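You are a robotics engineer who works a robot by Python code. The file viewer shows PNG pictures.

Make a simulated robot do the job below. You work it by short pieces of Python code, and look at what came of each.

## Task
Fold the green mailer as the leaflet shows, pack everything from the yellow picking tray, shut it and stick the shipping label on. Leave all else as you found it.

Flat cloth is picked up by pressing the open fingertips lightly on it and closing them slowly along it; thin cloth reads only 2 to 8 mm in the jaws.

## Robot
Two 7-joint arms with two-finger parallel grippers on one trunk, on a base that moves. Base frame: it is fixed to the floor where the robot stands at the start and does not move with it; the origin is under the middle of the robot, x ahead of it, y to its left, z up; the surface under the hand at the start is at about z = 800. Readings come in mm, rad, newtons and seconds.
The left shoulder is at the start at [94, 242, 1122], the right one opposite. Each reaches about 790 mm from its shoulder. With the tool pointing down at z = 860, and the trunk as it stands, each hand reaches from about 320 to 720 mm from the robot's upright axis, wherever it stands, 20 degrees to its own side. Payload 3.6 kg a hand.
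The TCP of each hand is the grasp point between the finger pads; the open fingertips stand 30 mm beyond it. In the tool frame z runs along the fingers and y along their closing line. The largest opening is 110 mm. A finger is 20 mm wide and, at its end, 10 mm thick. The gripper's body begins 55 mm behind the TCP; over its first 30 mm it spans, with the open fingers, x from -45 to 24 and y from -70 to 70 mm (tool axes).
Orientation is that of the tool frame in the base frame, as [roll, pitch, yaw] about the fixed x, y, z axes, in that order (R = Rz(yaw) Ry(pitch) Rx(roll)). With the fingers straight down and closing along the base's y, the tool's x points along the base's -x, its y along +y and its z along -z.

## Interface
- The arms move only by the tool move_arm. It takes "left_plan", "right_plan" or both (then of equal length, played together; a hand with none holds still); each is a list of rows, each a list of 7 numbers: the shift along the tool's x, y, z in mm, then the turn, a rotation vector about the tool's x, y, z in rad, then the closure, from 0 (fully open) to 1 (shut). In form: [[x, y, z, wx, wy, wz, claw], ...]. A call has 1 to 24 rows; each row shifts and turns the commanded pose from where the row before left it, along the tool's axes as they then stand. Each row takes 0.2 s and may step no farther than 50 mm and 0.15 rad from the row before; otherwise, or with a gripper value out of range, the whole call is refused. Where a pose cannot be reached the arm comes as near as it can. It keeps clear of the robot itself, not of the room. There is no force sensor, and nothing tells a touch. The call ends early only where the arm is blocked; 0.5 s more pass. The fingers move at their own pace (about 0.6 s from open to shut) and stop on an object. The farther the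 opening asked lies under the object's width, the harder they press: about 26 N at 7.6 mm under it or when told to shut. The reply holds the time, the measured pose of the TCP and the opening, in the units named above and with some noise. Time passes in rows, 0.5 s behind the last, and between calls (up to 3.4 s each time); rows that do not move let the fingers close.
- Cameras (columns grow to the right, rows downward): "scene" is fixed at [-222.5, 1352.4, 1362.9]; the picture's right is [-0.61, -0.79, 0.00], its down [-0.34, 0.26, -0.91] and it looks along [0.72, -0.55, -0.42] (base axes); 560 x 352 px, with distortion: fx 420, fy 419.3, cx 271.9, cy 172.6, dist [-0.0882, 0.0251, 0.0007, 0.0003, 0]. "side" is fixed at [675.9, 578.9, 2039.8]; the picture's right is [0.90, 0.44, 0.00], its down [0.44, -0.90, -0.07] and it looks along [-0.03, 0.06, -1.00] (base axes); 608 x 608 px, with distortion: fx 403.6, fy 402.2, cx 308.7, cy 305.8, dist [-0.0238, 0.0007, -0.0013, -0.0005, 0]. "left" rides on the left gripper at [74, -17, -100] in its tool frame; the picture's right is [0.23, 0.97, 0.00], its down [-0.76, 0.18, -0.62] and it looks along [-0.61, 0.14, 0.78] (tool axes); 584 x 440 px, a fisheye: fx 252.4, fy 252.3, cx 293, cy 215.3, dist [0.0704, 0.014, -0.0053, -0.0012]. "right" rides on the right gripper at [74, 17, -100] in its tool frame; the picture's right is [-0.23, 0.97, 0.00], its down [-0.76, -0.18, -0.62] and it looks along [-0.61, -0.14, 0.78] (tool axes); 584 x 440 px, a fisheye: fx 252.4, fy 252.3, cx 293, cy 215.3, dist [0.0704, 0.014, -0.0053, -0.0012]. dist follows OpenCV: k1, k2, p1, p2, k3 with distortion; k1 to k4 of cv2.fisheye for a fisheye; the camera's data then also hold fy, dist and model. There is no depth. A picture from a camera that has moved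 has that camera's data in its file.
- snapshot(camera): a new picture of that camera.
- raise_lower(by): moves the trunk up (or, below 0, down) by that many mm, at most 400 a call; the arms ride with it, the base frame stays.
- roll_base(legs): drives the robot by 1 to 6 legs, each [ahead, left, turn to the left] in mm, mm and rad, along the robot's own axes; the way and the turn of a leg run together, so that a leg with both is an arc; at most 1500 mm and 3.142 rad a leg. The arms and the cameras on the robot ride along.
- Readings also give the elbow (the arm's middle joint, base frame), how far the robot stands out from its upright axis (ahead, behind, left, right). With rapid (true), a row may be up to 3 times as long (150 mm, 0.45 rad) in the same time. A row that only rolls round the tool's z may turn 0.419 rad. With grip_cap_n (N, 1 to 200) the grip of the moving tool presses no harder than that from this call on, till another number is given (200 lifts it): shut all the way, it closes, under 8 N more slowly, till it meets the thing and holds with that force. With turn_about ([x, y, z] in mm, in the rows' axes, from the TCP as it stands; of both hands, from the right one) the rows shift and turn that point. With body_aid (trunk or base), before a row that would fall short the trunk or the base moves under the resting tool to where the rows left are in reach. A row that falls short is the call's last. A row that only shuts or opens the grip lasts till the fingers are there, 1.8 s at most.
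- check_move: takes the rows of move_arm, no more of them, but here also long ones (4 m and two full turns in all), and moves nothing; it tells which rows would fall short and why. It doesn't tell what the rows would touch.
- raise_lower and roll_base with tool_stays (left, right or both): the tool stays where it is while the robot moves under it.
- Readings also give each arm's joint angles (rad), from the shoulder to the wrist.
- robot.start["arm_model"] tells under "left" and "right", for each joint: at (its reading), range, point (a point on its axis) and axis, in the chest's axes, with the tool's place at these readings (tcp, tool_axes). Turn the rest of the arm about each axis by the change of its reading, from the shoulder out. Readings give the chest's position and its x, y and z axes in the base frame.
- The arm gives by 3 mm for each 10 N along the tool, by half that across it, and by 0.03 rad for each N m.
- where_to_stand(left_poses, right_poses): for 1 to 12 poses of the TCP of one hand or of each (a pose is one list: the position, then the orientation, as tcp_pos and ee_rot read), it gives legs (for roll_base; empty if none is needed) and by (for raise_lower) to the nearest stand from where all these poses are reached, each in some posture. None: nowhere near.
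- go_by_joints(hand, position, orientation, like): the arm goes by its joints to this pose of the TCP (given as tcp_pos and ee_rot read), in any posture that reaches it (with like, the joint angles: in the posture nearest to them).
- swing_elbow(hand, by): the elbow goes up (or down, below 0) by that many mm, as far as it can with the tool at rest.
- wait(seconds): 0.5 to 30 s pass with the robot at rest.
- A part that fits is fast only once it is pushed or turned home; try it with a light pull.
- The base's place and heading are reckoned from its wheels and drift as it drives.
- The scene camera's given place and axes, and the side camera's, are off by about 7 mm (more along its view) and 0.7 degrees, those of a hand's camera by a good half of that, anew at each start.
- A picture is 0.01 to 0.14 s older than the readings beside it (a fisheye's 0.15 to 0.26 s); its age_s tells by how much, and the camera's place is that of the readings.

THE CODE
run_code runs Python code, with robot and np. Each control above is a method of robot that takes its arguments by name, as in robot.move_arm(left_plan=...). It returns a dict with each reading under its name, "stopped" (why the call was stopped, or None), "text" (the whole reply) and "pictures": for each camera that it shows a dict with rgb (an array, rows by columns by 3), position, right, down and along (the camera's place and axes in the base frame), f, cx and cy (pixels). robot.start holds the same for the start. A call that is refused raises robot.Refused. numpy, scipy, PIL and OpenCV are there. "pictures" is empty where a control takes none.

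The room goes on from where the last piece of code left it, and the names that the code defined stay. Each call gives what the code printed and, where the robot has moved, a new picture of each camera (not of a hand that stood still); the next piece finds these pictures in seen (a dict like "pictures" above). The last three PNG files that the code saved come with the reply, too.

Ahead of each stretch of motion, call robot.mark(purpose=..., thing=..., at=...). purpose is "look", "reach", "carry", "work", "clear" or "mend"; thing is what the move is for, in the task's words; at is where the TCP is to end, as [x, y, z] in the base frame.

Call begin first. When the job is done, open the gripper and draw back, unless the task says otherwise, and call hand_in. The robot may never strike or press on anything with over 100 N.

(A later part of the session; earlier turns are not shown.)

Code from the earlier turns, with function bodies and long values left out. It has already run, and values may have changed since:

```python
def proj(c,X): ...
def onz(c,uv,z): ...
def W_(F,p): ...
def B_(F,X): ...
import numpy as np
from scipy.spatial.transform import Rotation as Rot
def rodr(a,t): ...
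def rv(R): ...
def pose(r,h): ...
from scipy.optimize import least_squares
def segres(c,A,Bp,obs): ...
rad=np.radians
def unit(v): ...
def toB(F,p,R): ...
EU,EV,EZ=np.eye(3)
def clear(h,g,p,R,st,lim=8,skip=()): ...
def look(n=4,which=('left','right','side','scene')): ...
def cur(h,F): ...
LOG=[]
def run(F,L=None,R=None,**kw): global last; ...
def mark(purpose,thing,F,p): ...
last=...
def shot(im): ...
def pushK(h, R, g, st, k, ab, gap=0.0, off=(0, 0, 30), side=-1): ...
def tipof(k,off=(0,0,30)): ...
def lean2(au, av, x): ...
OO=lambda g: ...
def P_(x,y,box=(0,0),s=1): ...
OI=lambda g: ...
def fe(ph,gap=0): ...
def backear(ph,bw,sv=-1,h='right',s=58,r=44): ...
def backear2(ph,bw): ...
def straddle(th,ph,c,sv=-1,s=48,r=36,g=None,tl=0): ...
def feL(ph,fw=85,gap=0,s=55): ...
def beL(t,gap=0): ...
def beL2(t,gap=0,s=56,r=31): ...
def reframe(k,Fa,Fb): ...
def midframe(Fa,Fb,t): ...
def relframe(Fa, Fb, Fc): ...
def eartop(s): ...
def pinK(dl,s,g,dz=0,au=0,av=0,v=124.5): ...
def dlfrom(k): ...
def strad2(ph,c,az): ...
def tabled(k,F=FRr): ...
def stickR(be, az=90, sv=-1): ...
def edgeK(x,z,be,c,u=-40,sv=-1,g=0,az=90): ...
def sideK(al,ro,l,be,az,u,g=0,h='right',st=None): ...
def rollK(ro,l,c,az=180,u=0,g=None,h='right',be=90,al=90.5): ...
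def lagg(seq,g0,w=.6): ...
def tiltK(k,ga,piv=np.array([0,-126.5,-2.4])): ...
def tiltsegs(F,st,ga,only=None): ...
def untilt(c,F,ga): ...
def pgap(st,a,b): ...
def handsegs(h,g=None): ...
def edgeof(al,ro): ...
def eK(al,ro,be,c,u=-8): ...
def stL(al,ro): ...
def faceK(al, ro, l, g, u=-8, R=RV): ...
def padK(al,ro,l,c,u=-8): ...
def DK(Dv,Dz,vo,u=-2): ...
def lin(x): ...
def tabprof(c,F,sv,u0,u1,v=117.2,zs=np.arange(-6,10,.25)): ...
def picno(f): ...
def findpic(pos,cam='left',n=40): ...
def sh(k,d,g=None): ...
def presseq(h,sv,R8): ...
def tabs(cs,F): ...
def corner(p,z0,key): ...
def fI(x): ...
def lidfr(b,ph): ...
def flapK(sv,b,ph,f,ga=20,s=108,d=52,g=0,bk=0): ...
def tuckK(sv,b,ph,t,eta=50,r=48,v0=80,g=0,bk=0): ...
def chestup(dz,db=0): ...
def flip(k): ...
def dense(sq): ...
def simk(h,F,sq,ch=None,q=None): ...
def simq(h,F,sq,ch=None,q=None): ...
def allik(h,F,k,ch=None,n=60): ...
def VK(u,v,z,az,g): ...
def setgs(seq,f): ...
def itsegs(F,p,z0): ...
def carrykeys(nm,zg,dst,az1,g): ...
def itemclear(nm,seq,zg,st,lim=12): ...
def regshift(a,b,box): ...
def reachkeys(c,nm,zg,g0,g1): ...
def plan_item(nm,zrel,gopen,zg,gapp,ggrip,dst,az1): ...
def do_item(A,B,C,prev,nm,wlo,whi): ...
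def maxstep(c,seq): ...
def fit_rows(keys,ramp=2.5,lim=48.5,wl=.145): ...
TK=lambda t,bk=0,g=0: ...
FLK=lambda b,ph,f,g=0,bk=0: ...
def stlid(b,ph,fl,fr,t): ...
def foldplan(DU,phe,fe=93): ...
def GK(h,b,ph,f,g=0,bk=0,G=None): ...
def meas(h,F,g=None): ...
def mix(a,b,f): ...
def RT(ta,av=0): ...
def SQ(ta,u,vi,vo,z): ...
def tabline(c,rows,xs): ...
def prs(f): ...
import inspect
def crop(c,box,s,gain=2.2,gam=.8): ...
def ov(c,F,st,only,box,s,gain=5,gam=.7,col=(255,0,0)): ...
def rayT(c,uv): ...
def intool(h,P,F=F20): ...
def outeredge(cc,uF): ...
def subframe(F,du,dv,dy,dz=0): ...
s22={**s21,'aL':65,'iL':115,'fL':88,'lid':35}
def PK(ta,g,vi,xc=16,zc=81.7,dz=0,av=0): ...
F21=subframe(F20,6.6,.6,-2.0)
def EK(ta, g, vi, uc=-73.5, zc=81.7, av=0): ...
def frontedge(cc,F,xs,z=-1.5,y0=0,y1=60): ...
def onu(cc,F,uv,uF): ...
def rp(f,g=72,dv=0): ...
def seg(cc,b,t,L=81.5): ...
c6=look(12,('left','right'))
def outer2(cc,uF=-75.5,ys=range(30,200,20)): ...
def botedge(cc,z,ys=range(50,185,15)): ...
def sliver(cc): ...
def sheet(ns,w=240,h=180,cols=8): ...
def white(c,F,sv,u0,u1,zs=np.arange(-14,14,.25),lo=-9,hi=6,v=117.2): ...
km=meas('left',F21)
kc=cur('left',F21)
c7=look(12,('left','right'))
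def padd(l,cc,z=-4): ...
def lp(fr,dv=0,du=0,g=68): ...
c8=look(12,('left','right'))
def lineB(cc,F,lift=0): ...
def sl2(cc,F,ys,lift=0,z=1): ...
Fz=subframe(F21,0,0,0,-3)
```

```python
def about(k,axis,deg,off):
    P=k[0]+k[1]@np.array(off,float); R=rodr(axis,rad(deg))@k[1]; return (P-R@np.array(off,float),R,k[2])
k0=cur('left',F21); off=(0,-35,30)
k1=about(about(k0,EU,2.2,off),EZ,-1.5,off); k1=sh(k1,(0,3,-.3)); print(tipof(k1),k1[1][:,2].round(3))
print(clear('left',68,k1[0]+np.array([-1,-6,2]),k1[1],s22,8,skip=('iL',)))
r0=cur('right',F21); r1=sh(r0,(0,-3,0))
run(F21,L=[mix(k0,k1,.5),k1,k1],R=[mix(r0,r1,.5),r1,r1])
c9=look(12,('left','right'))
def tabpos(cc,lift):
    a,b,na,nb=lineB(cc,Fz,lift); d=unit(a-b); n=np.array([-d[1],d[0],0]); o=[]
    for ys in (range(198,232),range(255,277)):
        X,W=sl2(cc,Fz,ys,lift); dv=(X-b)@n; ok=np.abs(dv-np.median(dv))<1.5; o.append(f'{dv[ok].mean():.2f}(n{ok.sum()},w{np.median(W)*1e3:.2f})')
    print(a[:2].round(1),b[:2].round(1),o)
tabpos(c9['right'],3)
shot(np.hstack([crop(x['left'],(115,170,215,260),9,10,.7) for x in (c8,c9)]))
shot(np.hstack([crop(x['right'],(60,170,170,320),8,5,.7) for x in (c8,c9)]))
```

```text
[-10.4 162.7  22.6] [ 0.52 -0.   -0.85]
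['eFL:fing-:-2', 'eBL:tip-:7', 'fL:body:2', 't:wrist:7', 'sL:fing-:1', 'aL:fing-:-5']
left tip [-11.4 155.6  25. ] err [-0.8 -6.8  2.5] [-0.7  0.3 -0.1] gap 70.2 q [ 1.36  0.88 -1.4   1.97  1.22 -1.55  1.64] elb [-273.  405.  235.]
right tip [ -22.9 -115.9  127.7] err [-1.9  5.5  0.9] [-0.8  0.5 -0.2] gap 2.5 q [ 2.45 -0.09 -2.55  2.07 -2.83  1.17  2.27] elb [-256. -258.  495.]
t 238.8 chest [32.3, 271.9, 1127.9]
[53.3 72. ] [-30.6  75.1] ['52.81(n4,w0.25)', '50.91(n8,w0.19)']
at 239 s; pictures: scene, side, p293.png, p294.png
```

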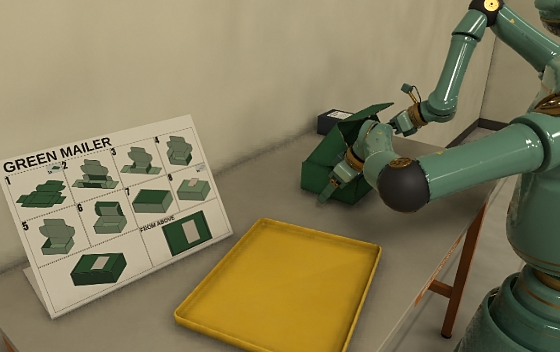

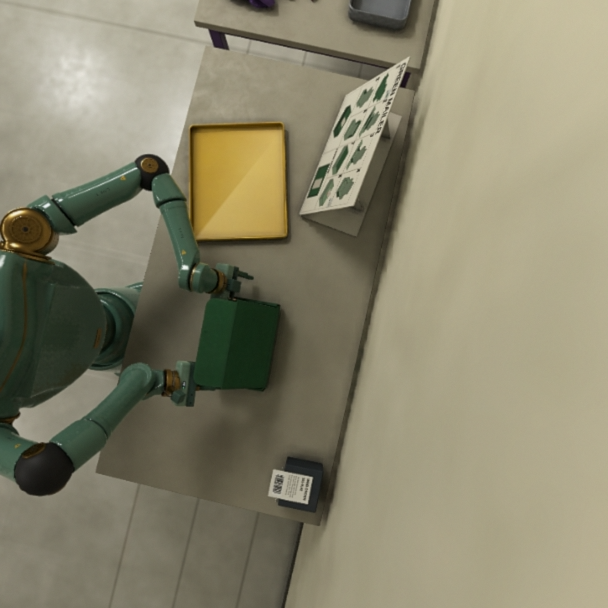

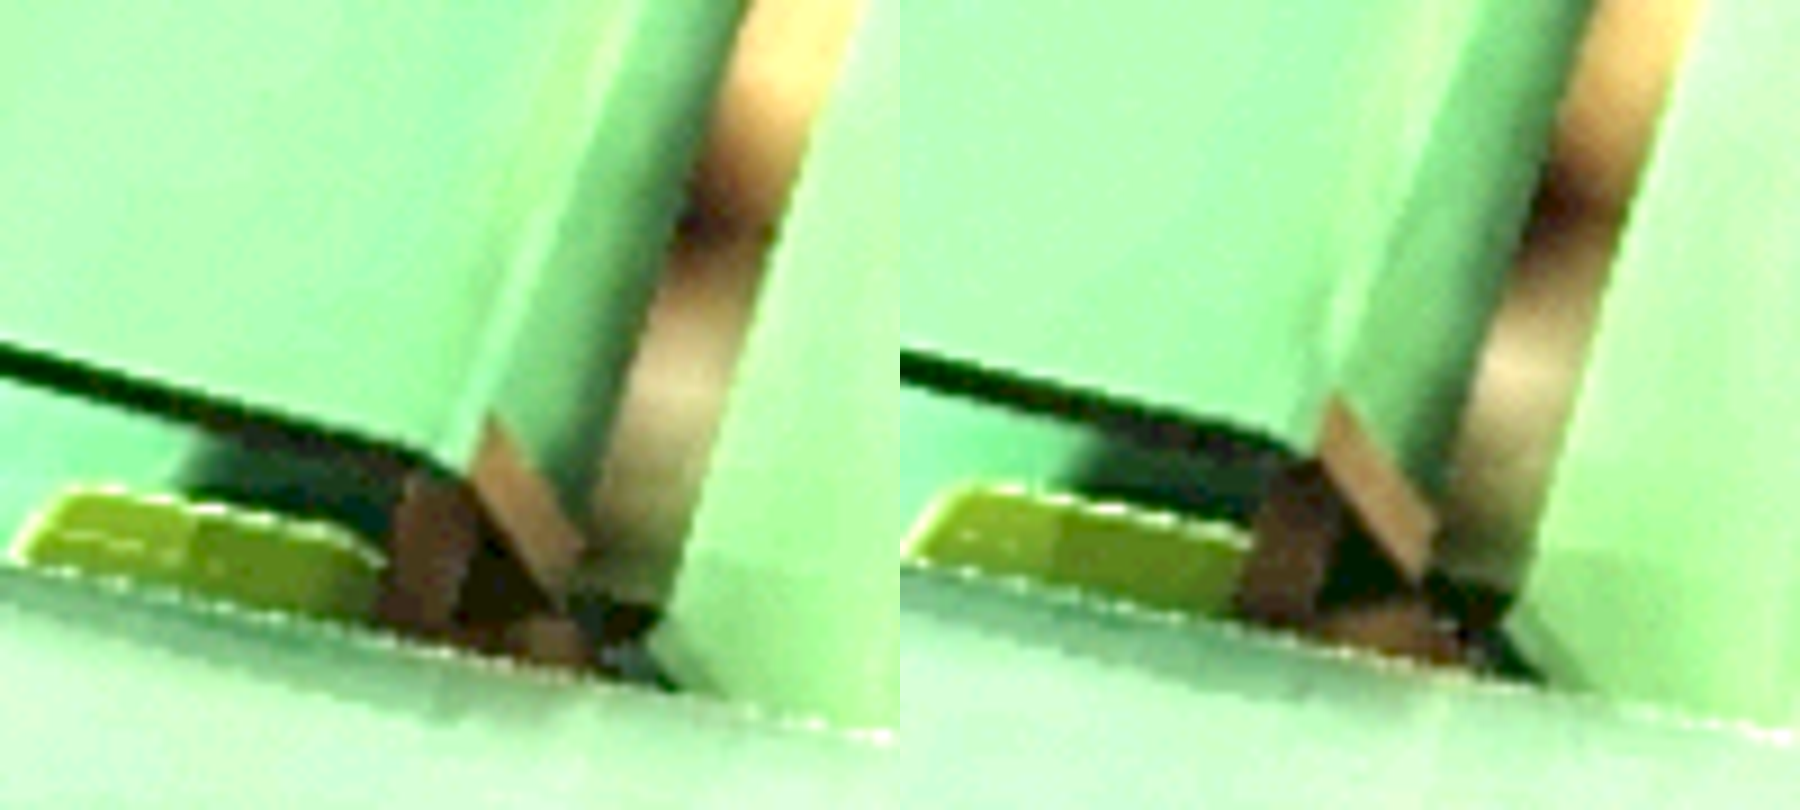

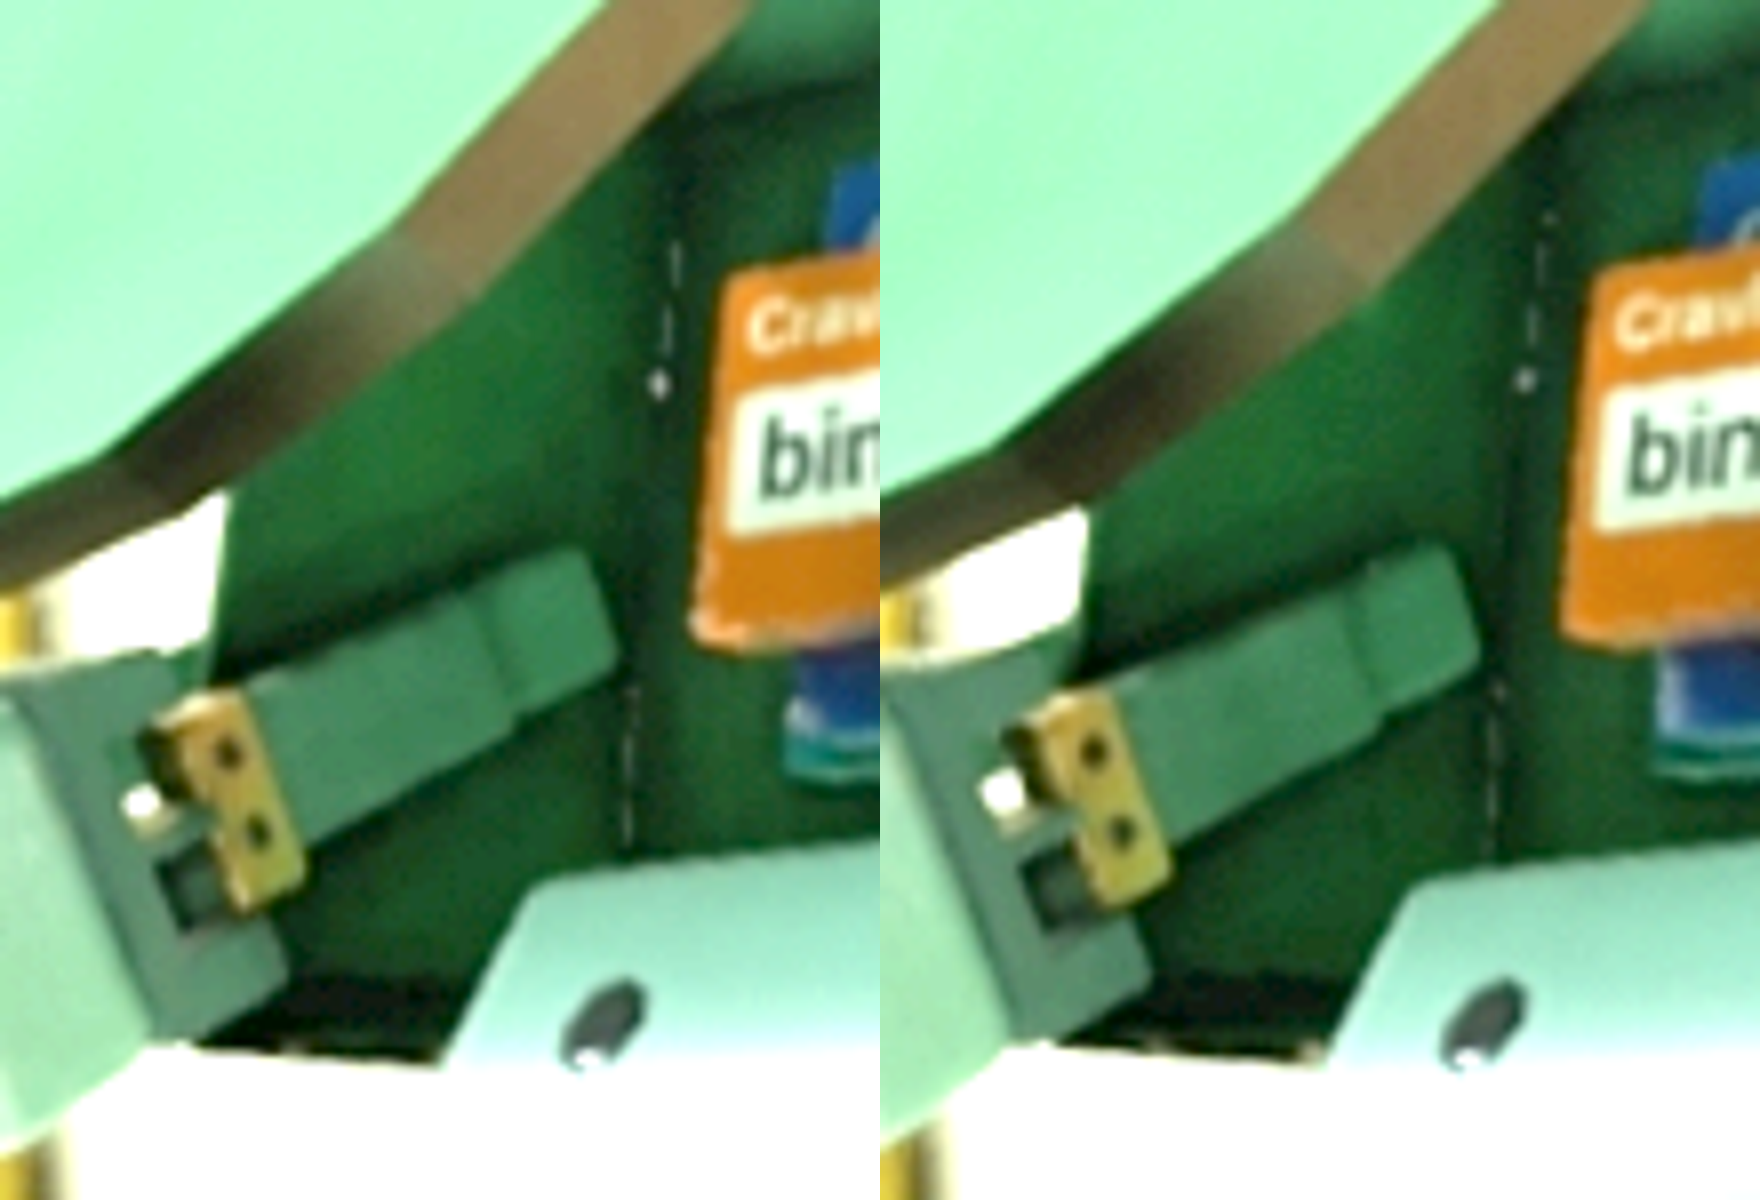

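```python
def wallfit(cc,l,top,z0=-4,verbose=True):
    rgb=cc['rgb'].astype(float); gr=rgb[...,1]-rgb[...,0]; r=rgb[...,0]
    x=np.array([-75.5,129.5,z0,0,0,-1.8])
    def pts(x,P): return W_(F21,x[:3]+np.asarray(P,float)@Rot.from_euler('xyz',x[3:],degrees=True).as_matrix().T)
    def scan(P,img,rng):
        o=[]
        for q in proj(cc,P):
            y=int(round(q[1])); x0=int(round(q[0])); row=img[y-1:y+2,x0-rng-2:x0+rng+3].mean(0); d=np.diff(row); i=d[2:-2].argmax()+2; w=np.clip(d[i-2:i+3],0,None)
            if w.sum()>2: o.append((x0-rng-2+i+.5+(w*np.arange(-2,3)).sum()/w.sum(),y))
        return np.array(o)
    # bottom corner: rightmost brown/green pixel near the top of the picture
    for rng in (12,5,3):
        A=scan(pts(x,[(0,0,z) for z in np.linspace(12,76,14)]),gr,rng); Bq=scan(pts(x,[(u,0,0) for u in np.linspace(15,140,12)]),r,rng); C=scan(pts(x,[(164,0,z) for z in np.linspace(8,55,6)]),r,rng)
        def f(x):
            return np.r_[segres(cc,*pts(x,[(0,0,0),(0,0,81.5)]),A),segres(cc,*pts(x,[(0,0,0),(164,0,0)]),Bq),segres(cc,*pts(x,[(164,0,0),(164,0,81.5)]),C),(proj(cc,pts(x,[(0,0,81.5)]))[0]-top)*2,x[4]*2]
        s=least_squares(f,x,loss='soft_l1',f_scale=.4); x=s.x
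    R=Rot.from_euler('xyz',x[3:],degrees=True).as_matrix(); p,Q=toB(F21,*pose(l,'left')); g=l['left_finger_gap']
    o={nm:(R.T@(p+Q@np.array(v)-x[:3])).round(1).tolist() for nm,v in dict(lowtip=(10,-g/2,30),fartip=(-10,-g/2,30),top1=(10,-g/2,-48),top2=(-10,-g/2,-35),rib=(24,-g/2+3,-55)).items()}
    print(x.round(2),'res',np.median(np.abs(s.fun)).round(2),o); return x
def zp(x,y,second=True): return np.array([115+(x-(900 if second else 0))/9-.5,170+y/9-.5])
for nm,i,top in (('c4',-6,zp(1608,530)),('c5',-5,zp(1612,632)),('c6',-4,zp(1607,650)),('c7',-3,zp(1605,617)),('c8',-2,zp(1567,605)),('c9',-1,zp(1520,597))):
    print(nm); wallfit(globals()[nm]['left'],LOG[i][1],top)
```

```text
c4
[-75.15 128.08  -3.94  -0.11  -0.14  -1.74] res 0.13 {'lowtip': [57.6, -10.6, 21.6], 'fartip': [74.5, -10.0, 32.3], 'top1': [15.7, -11.3, 87.4], 'top2': [39.6, -10.6, 87.1], 'rib': [0.1, -8.8, 85.7]}
c5
[-73.09 128.42  -4.72  -0.1   -0.15  -1.62] res 0.18 {'lowtip': [54.2, -11.1, 19.0], 'fartip': [71.2, -10.5, 29.5], 'top1': [13.2, -11.6, 85.3], 'top2': [37.0, -10.9, 84.8], 'rib': [-2.5, -9.0, 83.9]}
c6
[-72.56 128.54  -4.52  -0.01  -0.29  -1.54] res 0.17 {'lowtip': [53.1, -10.5, 18.3], 'fartip': [70.2, -9.9, 28.8], 'top1': [12.5, -10.6, 84.9], 'top2': [36.3, -10.0, 84.2], 'rib': [-3.2, -8.0, 83.5]}
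c7
[-71.64 130.59  -3.36   0.01  -0.26  -1.58] res 0.21 {'lowtip': [52.4, -10.1, 19.4], 'fartip': [69.5, -9.5, 29.8], 'top1': [11.8, -9.7, 85.9], 'top2': [35.6, -9.1, 85.3], 'rib': [-3.9, -7.1, 84.6]}
c8
[-73.76 132.49   0.07   0.86  -0.27  -1.36] res 0.17 {'lowtip': [52.3, -10.8, 19.1], 'fartip': [69.5, -10.1, 29.4], 'top1': [12.2, -9.2, 86.0], 'top2': [36.0, -8.7, 85.1], 'rib': [-3.5, -6.5, 84.7]}
c9
[-73.56 132.72   1.11   1.33  -0.26  -1.8 ] res 0.14 {'lowtip': [53.1, -9.9, 18.6], 'fartip': [70.2, -9.6, 28.9], 'top1': [13.0, -8.6, 85.6], 'top2': [36.9, -8.6, 84.6], 'rib': [-2.6, -5.7, 84.3]}
at 239 s; pictures: none, as the robot has not moved
```

```python
k2=about(k1,EU,3.5,(0,-35,-20)); k2=sh(k2,(0,-1,-1)); print(tipof(k2),k2[1][:,2].round(3))
print(clear('left',68,k2[0]+np.array([-1,-7,2]),k2[1],s22,8,skip=('iL',)))
run(F21,L=[mix(k1,k2,.5),k2,k2])
c10=look(12,('left','right'))
shot(np.hstack([crop(x['left'],(115,170,215,260),9,10,.7) for x in (c9,c10)]))
shot(np.hstack([crop(x['right'],(60,170,170,320),8,5,.7) for x in (c9,c10)]))
```

```text
[-10.4 164.2  23.8] [ 0.52  0.05 -0.85]
['f:body:6', 'eFL:tip-:-3', 'eBL:tip-:7', 'fL:body:2', 't:wrist:-1', 'sL:tip-:0', 'aL:fing-:-2']
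left tip [-12.3 157.   27.7] err [-1.8 -6.3  4. ] [-1.7  0.4 -0.3] gap 70.4 q [ 1.37  0.86 -1.41  1.97  1.24 -1.61  1.65] elb [-269.  403.  236.]
right tip [ -22.7 -116.3  127.6] err [-1.6  5.1  0.9] [-0.6  0.6 -0.1] gap 2.2 q [ 2.45 -0.08 -2.55  2.07 -2.83  1.16  2.27] elb [-257. -259.  494.]
t 239.5 chest [32.3, 271.8, 1128.0]
at 240 s; pictures: scene, side, p295.png, p296.png
```

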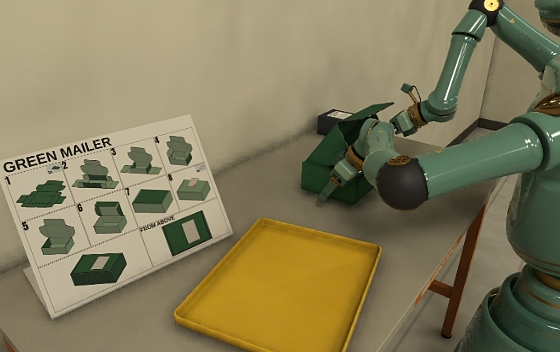

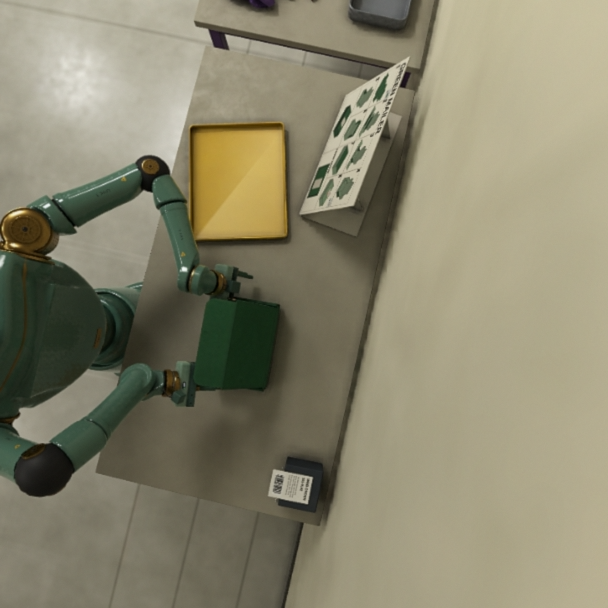

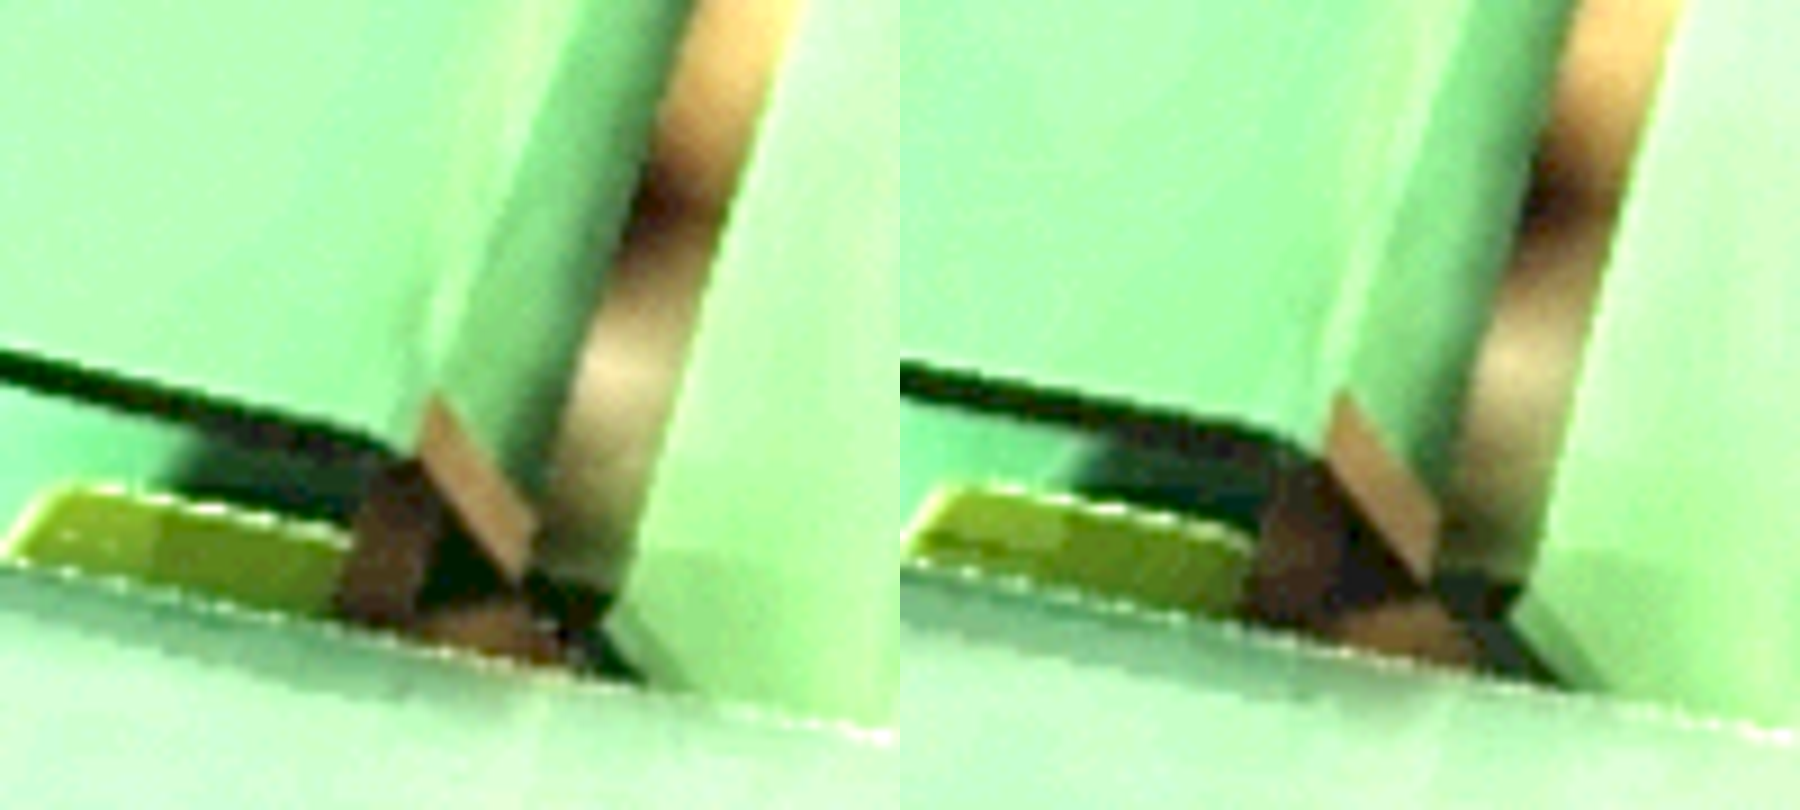

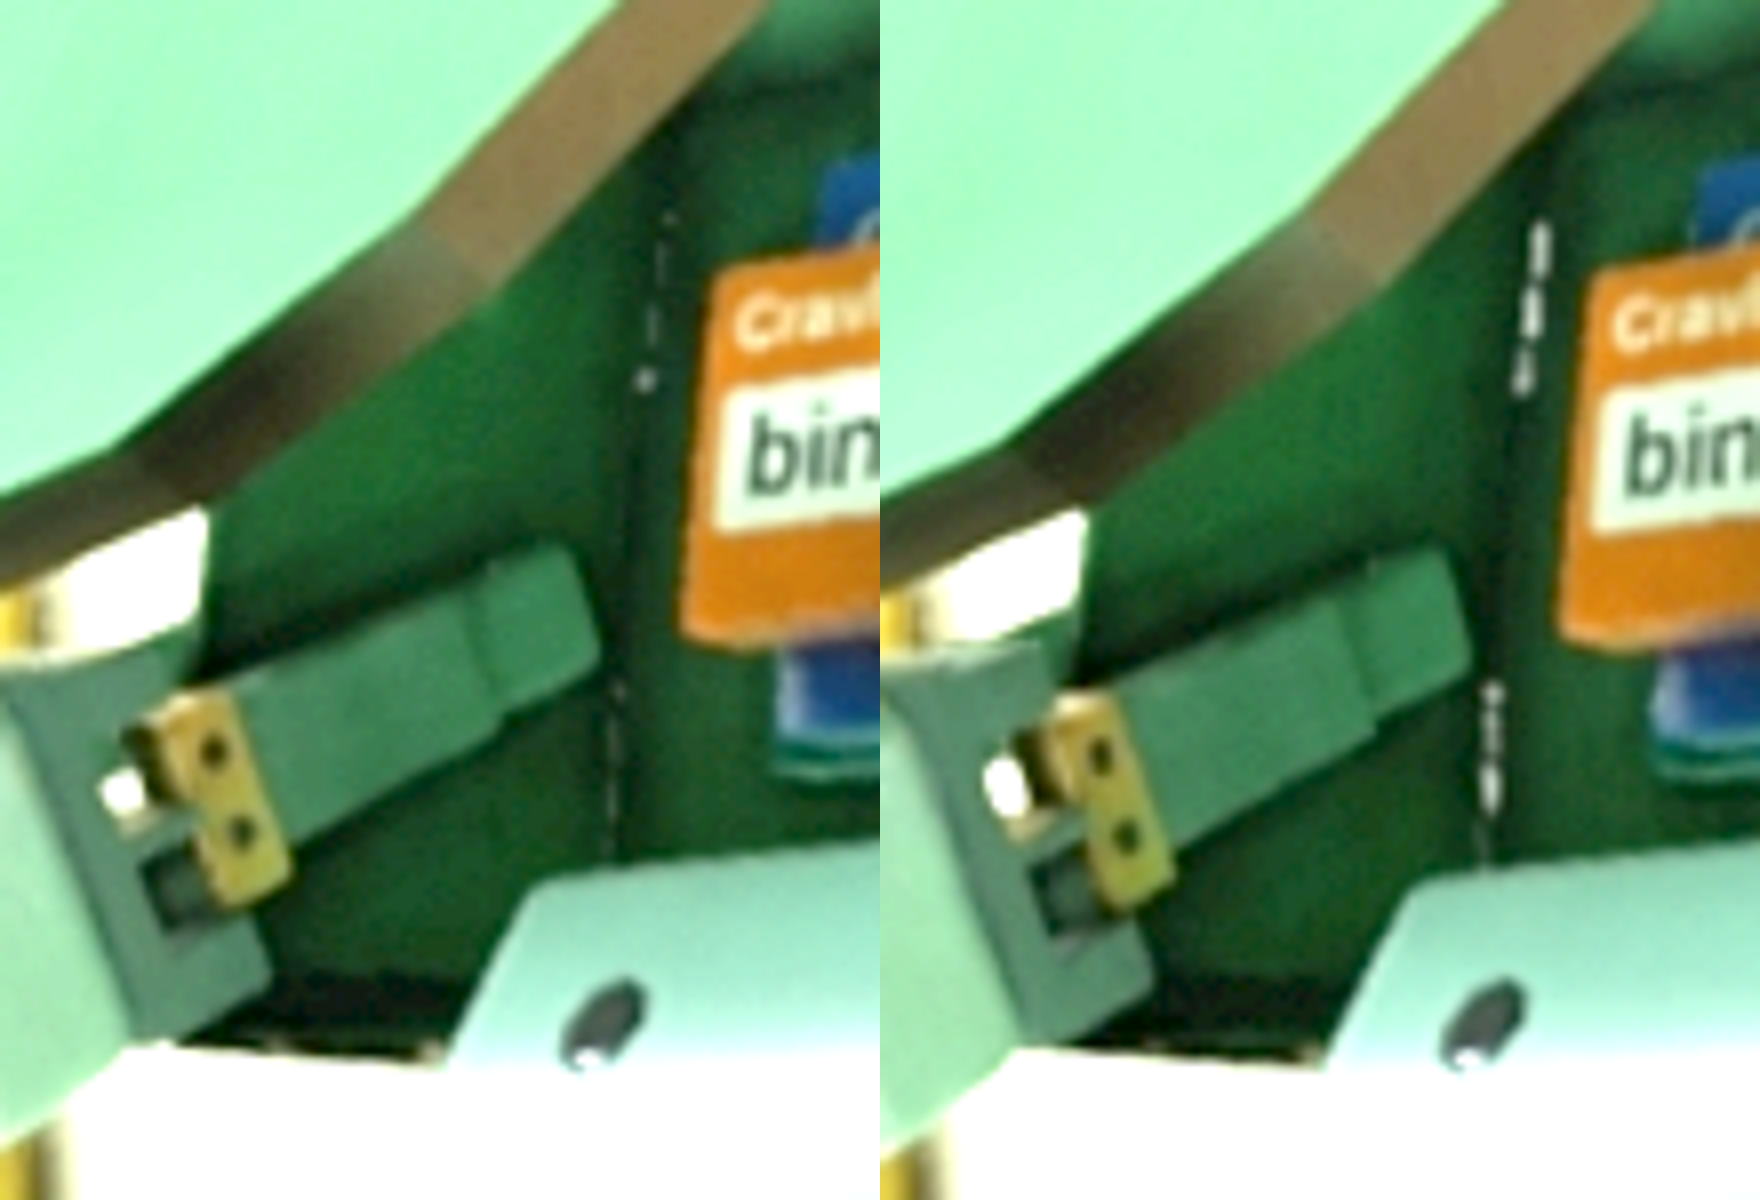

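```python
def dn(d,dv=0): return sh(about(k2,EU,.05*d,(0,-35,20)),(-.06*d,dv,-d))
mark('mend','left inner wall: top down, tabs into the slots',F21,dn(14)[0])
run(F21,L=[dn(3.5),dn(7),dn(10.5),dn(14),dn(14)])
c11=look(12,('left','right'))
shot(np.hstack([crop(x['left'],(115,170,215,260),9,10,.7) for x in (c10,c11)]))
shot(np.hstack([crop(x['right'],(60,170,170,320),8,5,.7) for x in (c10,c11)]))
```

```text
left tip [-13.2 156.6  22. ] err [-1.9 -6.3 11.8] [-2.8 -0.  -0.5] gap 70.4 q [ 1.35  0.86 -1.41  1.96  1.2  -1.58  1.64] elb [-270.  402.  230.]
right tip [ -22.7 -113.2  127.7] err [-1.6  8.3  1. ] [-1.2  0.7 -0. ] gap 2.9 q [ 2.45 -0.09 -2.55  2.07 -2.83  1.16  2.27] elb [-257. -256.  494.]
t 240.6 chest [30.8, 273.9, 1128.6]
at 241 s; pictures: scene, left, side, p297.png, p298.png
```

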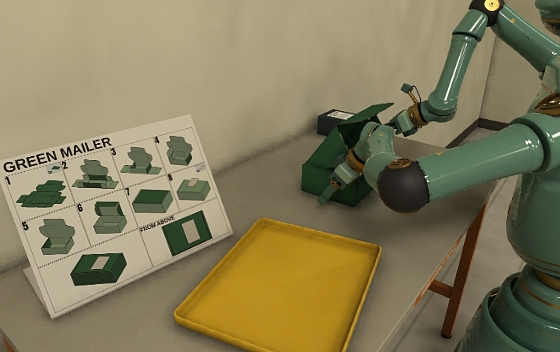

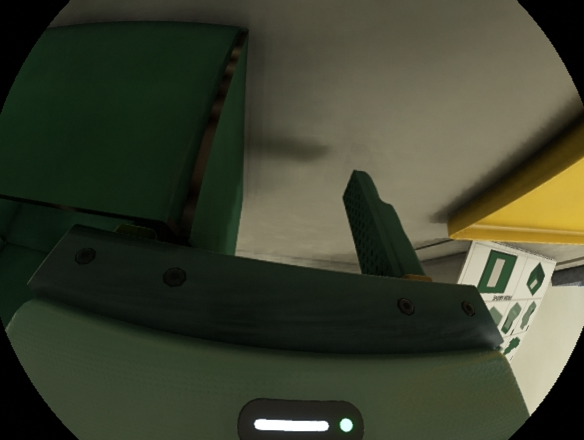

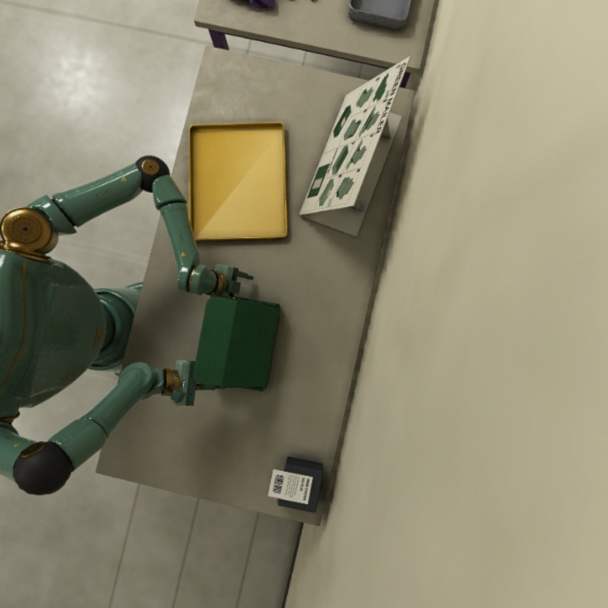

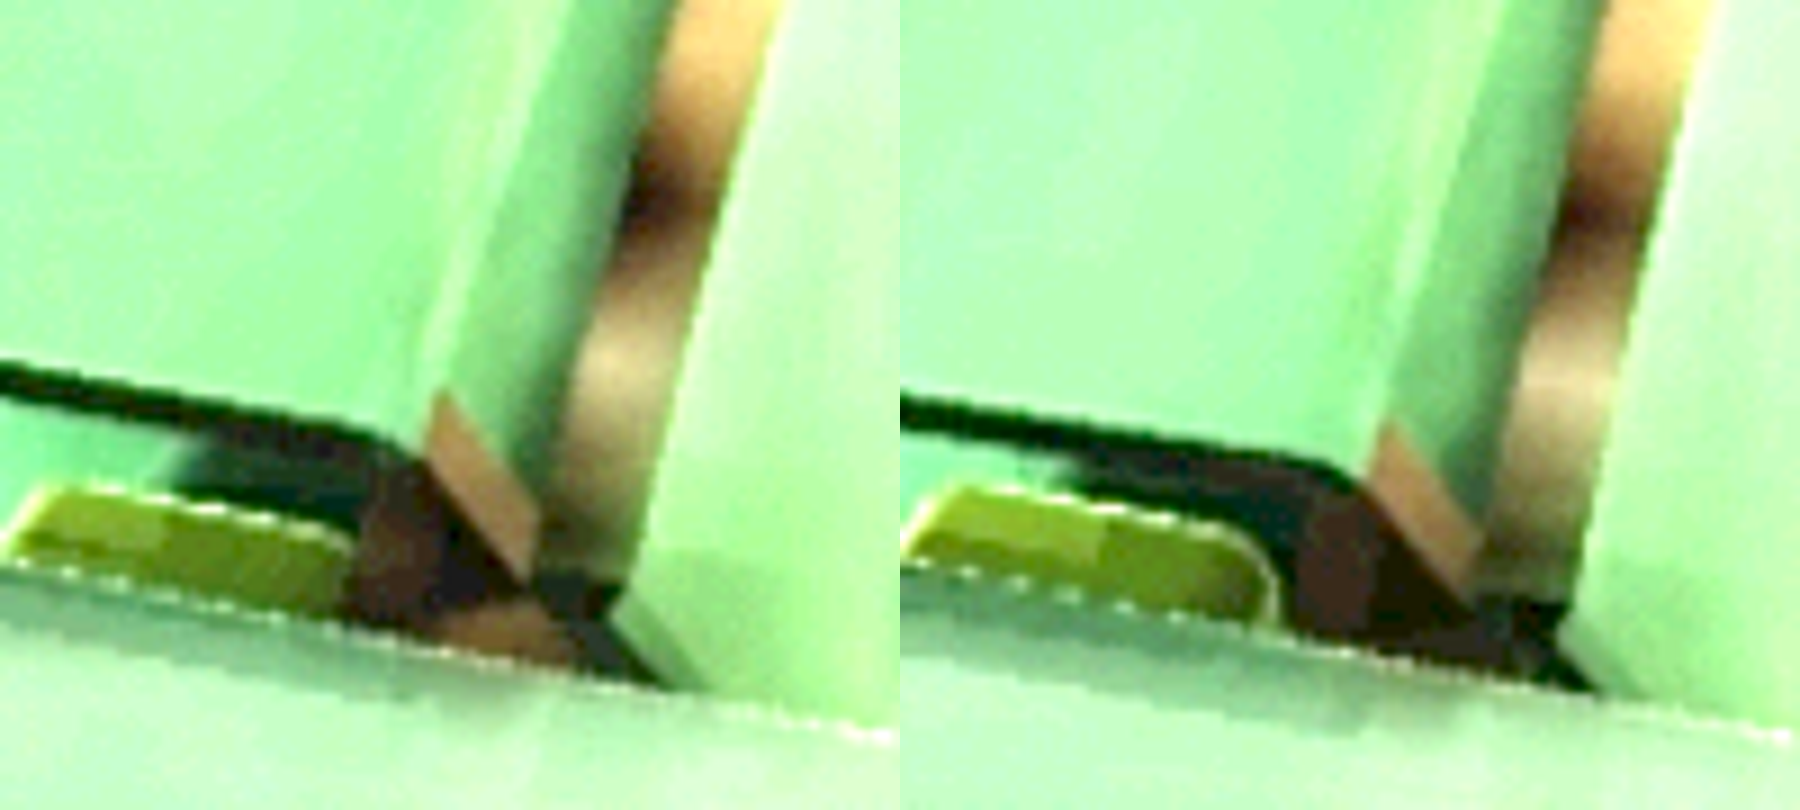

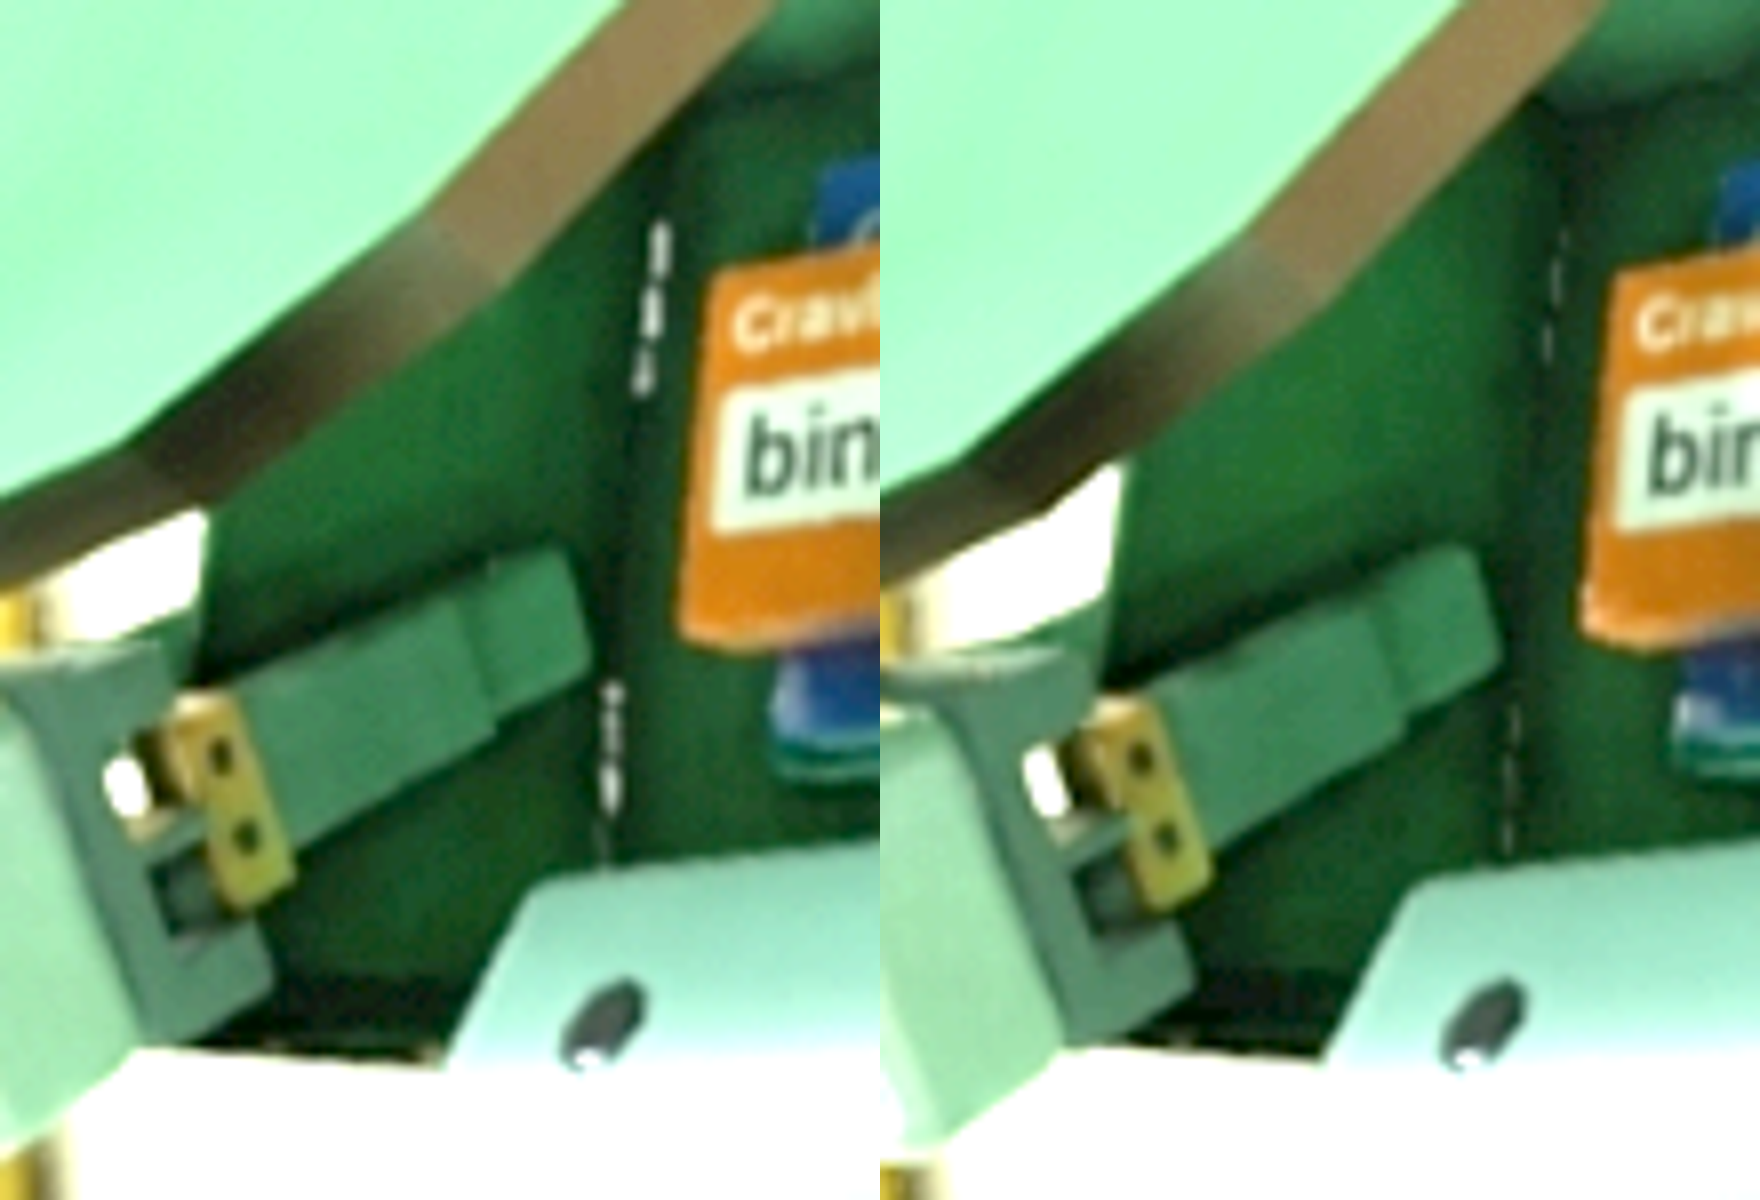

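```python
def wallfit2(cc,l,top,x0):
    src=inspect.getsource(wallfit).replace("x=np.array([-75.5,129.5,z0,0,0,-1.8])","x=np.array(X0,float)").replace('def wallfit','def _wf'); G=dict(globals()); G['X0']=x0; exec(src,G); return G['_wf'](cc,l,top)
wallfit2(c10['left'],LOG[-2][1],zp(1525,592),[-73.5,133,1.5,1.3,0,-1.8])
wallfit2(c11['left'],LOG[-1][1],zp(1568,606),[-73.5,133,-4,0,0,-1.8])
tabpos(c10['right'],5.5); tabpos(c11['right'],0)
c11=look(24,('left','right'))
shot(np.hstack([crop(c10['left'],(150,200,205,250),17,16,.7),crop(c11['left'],(150,200,205,250),17,20,.7)]))
shot(crop(c11['right'],(0,0,584,440),2.4,2.5,.8))
```

```text
[-75.06 132.75   2.75   1.69  -0.19  -1.65] res 0.13 {'lowtip': [53.3, -8.3, 18.2], 'fartip': [70.5, -8.5, 28.4], 'top1': [13.4, -9.2, 85.2], 'top2': [37.3, -9.3, 84.3], 'rib': [-2.2, -6.1, 84.2]}
[-75.53 131.34  -3.3   -0.1   -0.13  -1.5 ] res 0.14 {'lowtip': [52.8, -8.0, 18.5], 'fartip': [69.9, -8.6, 28.9], 'top1': [12.4, -10.4, 85.2], 'top2': [36.2, -10.6, 84.4], 'rib': [-3.2, -7.1, 84.0]}
[51.9 70.6] [-31.3  74. ] ['52.45(n15,w12.43)', '50.45(n17,w4.70)']
[52.5 69.7] [-29.8  72.4] ['53.49(n10,w0.34)', '52.23(n8,w0.28)']
at 241 s; pictures: p299.png, p300.png
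```

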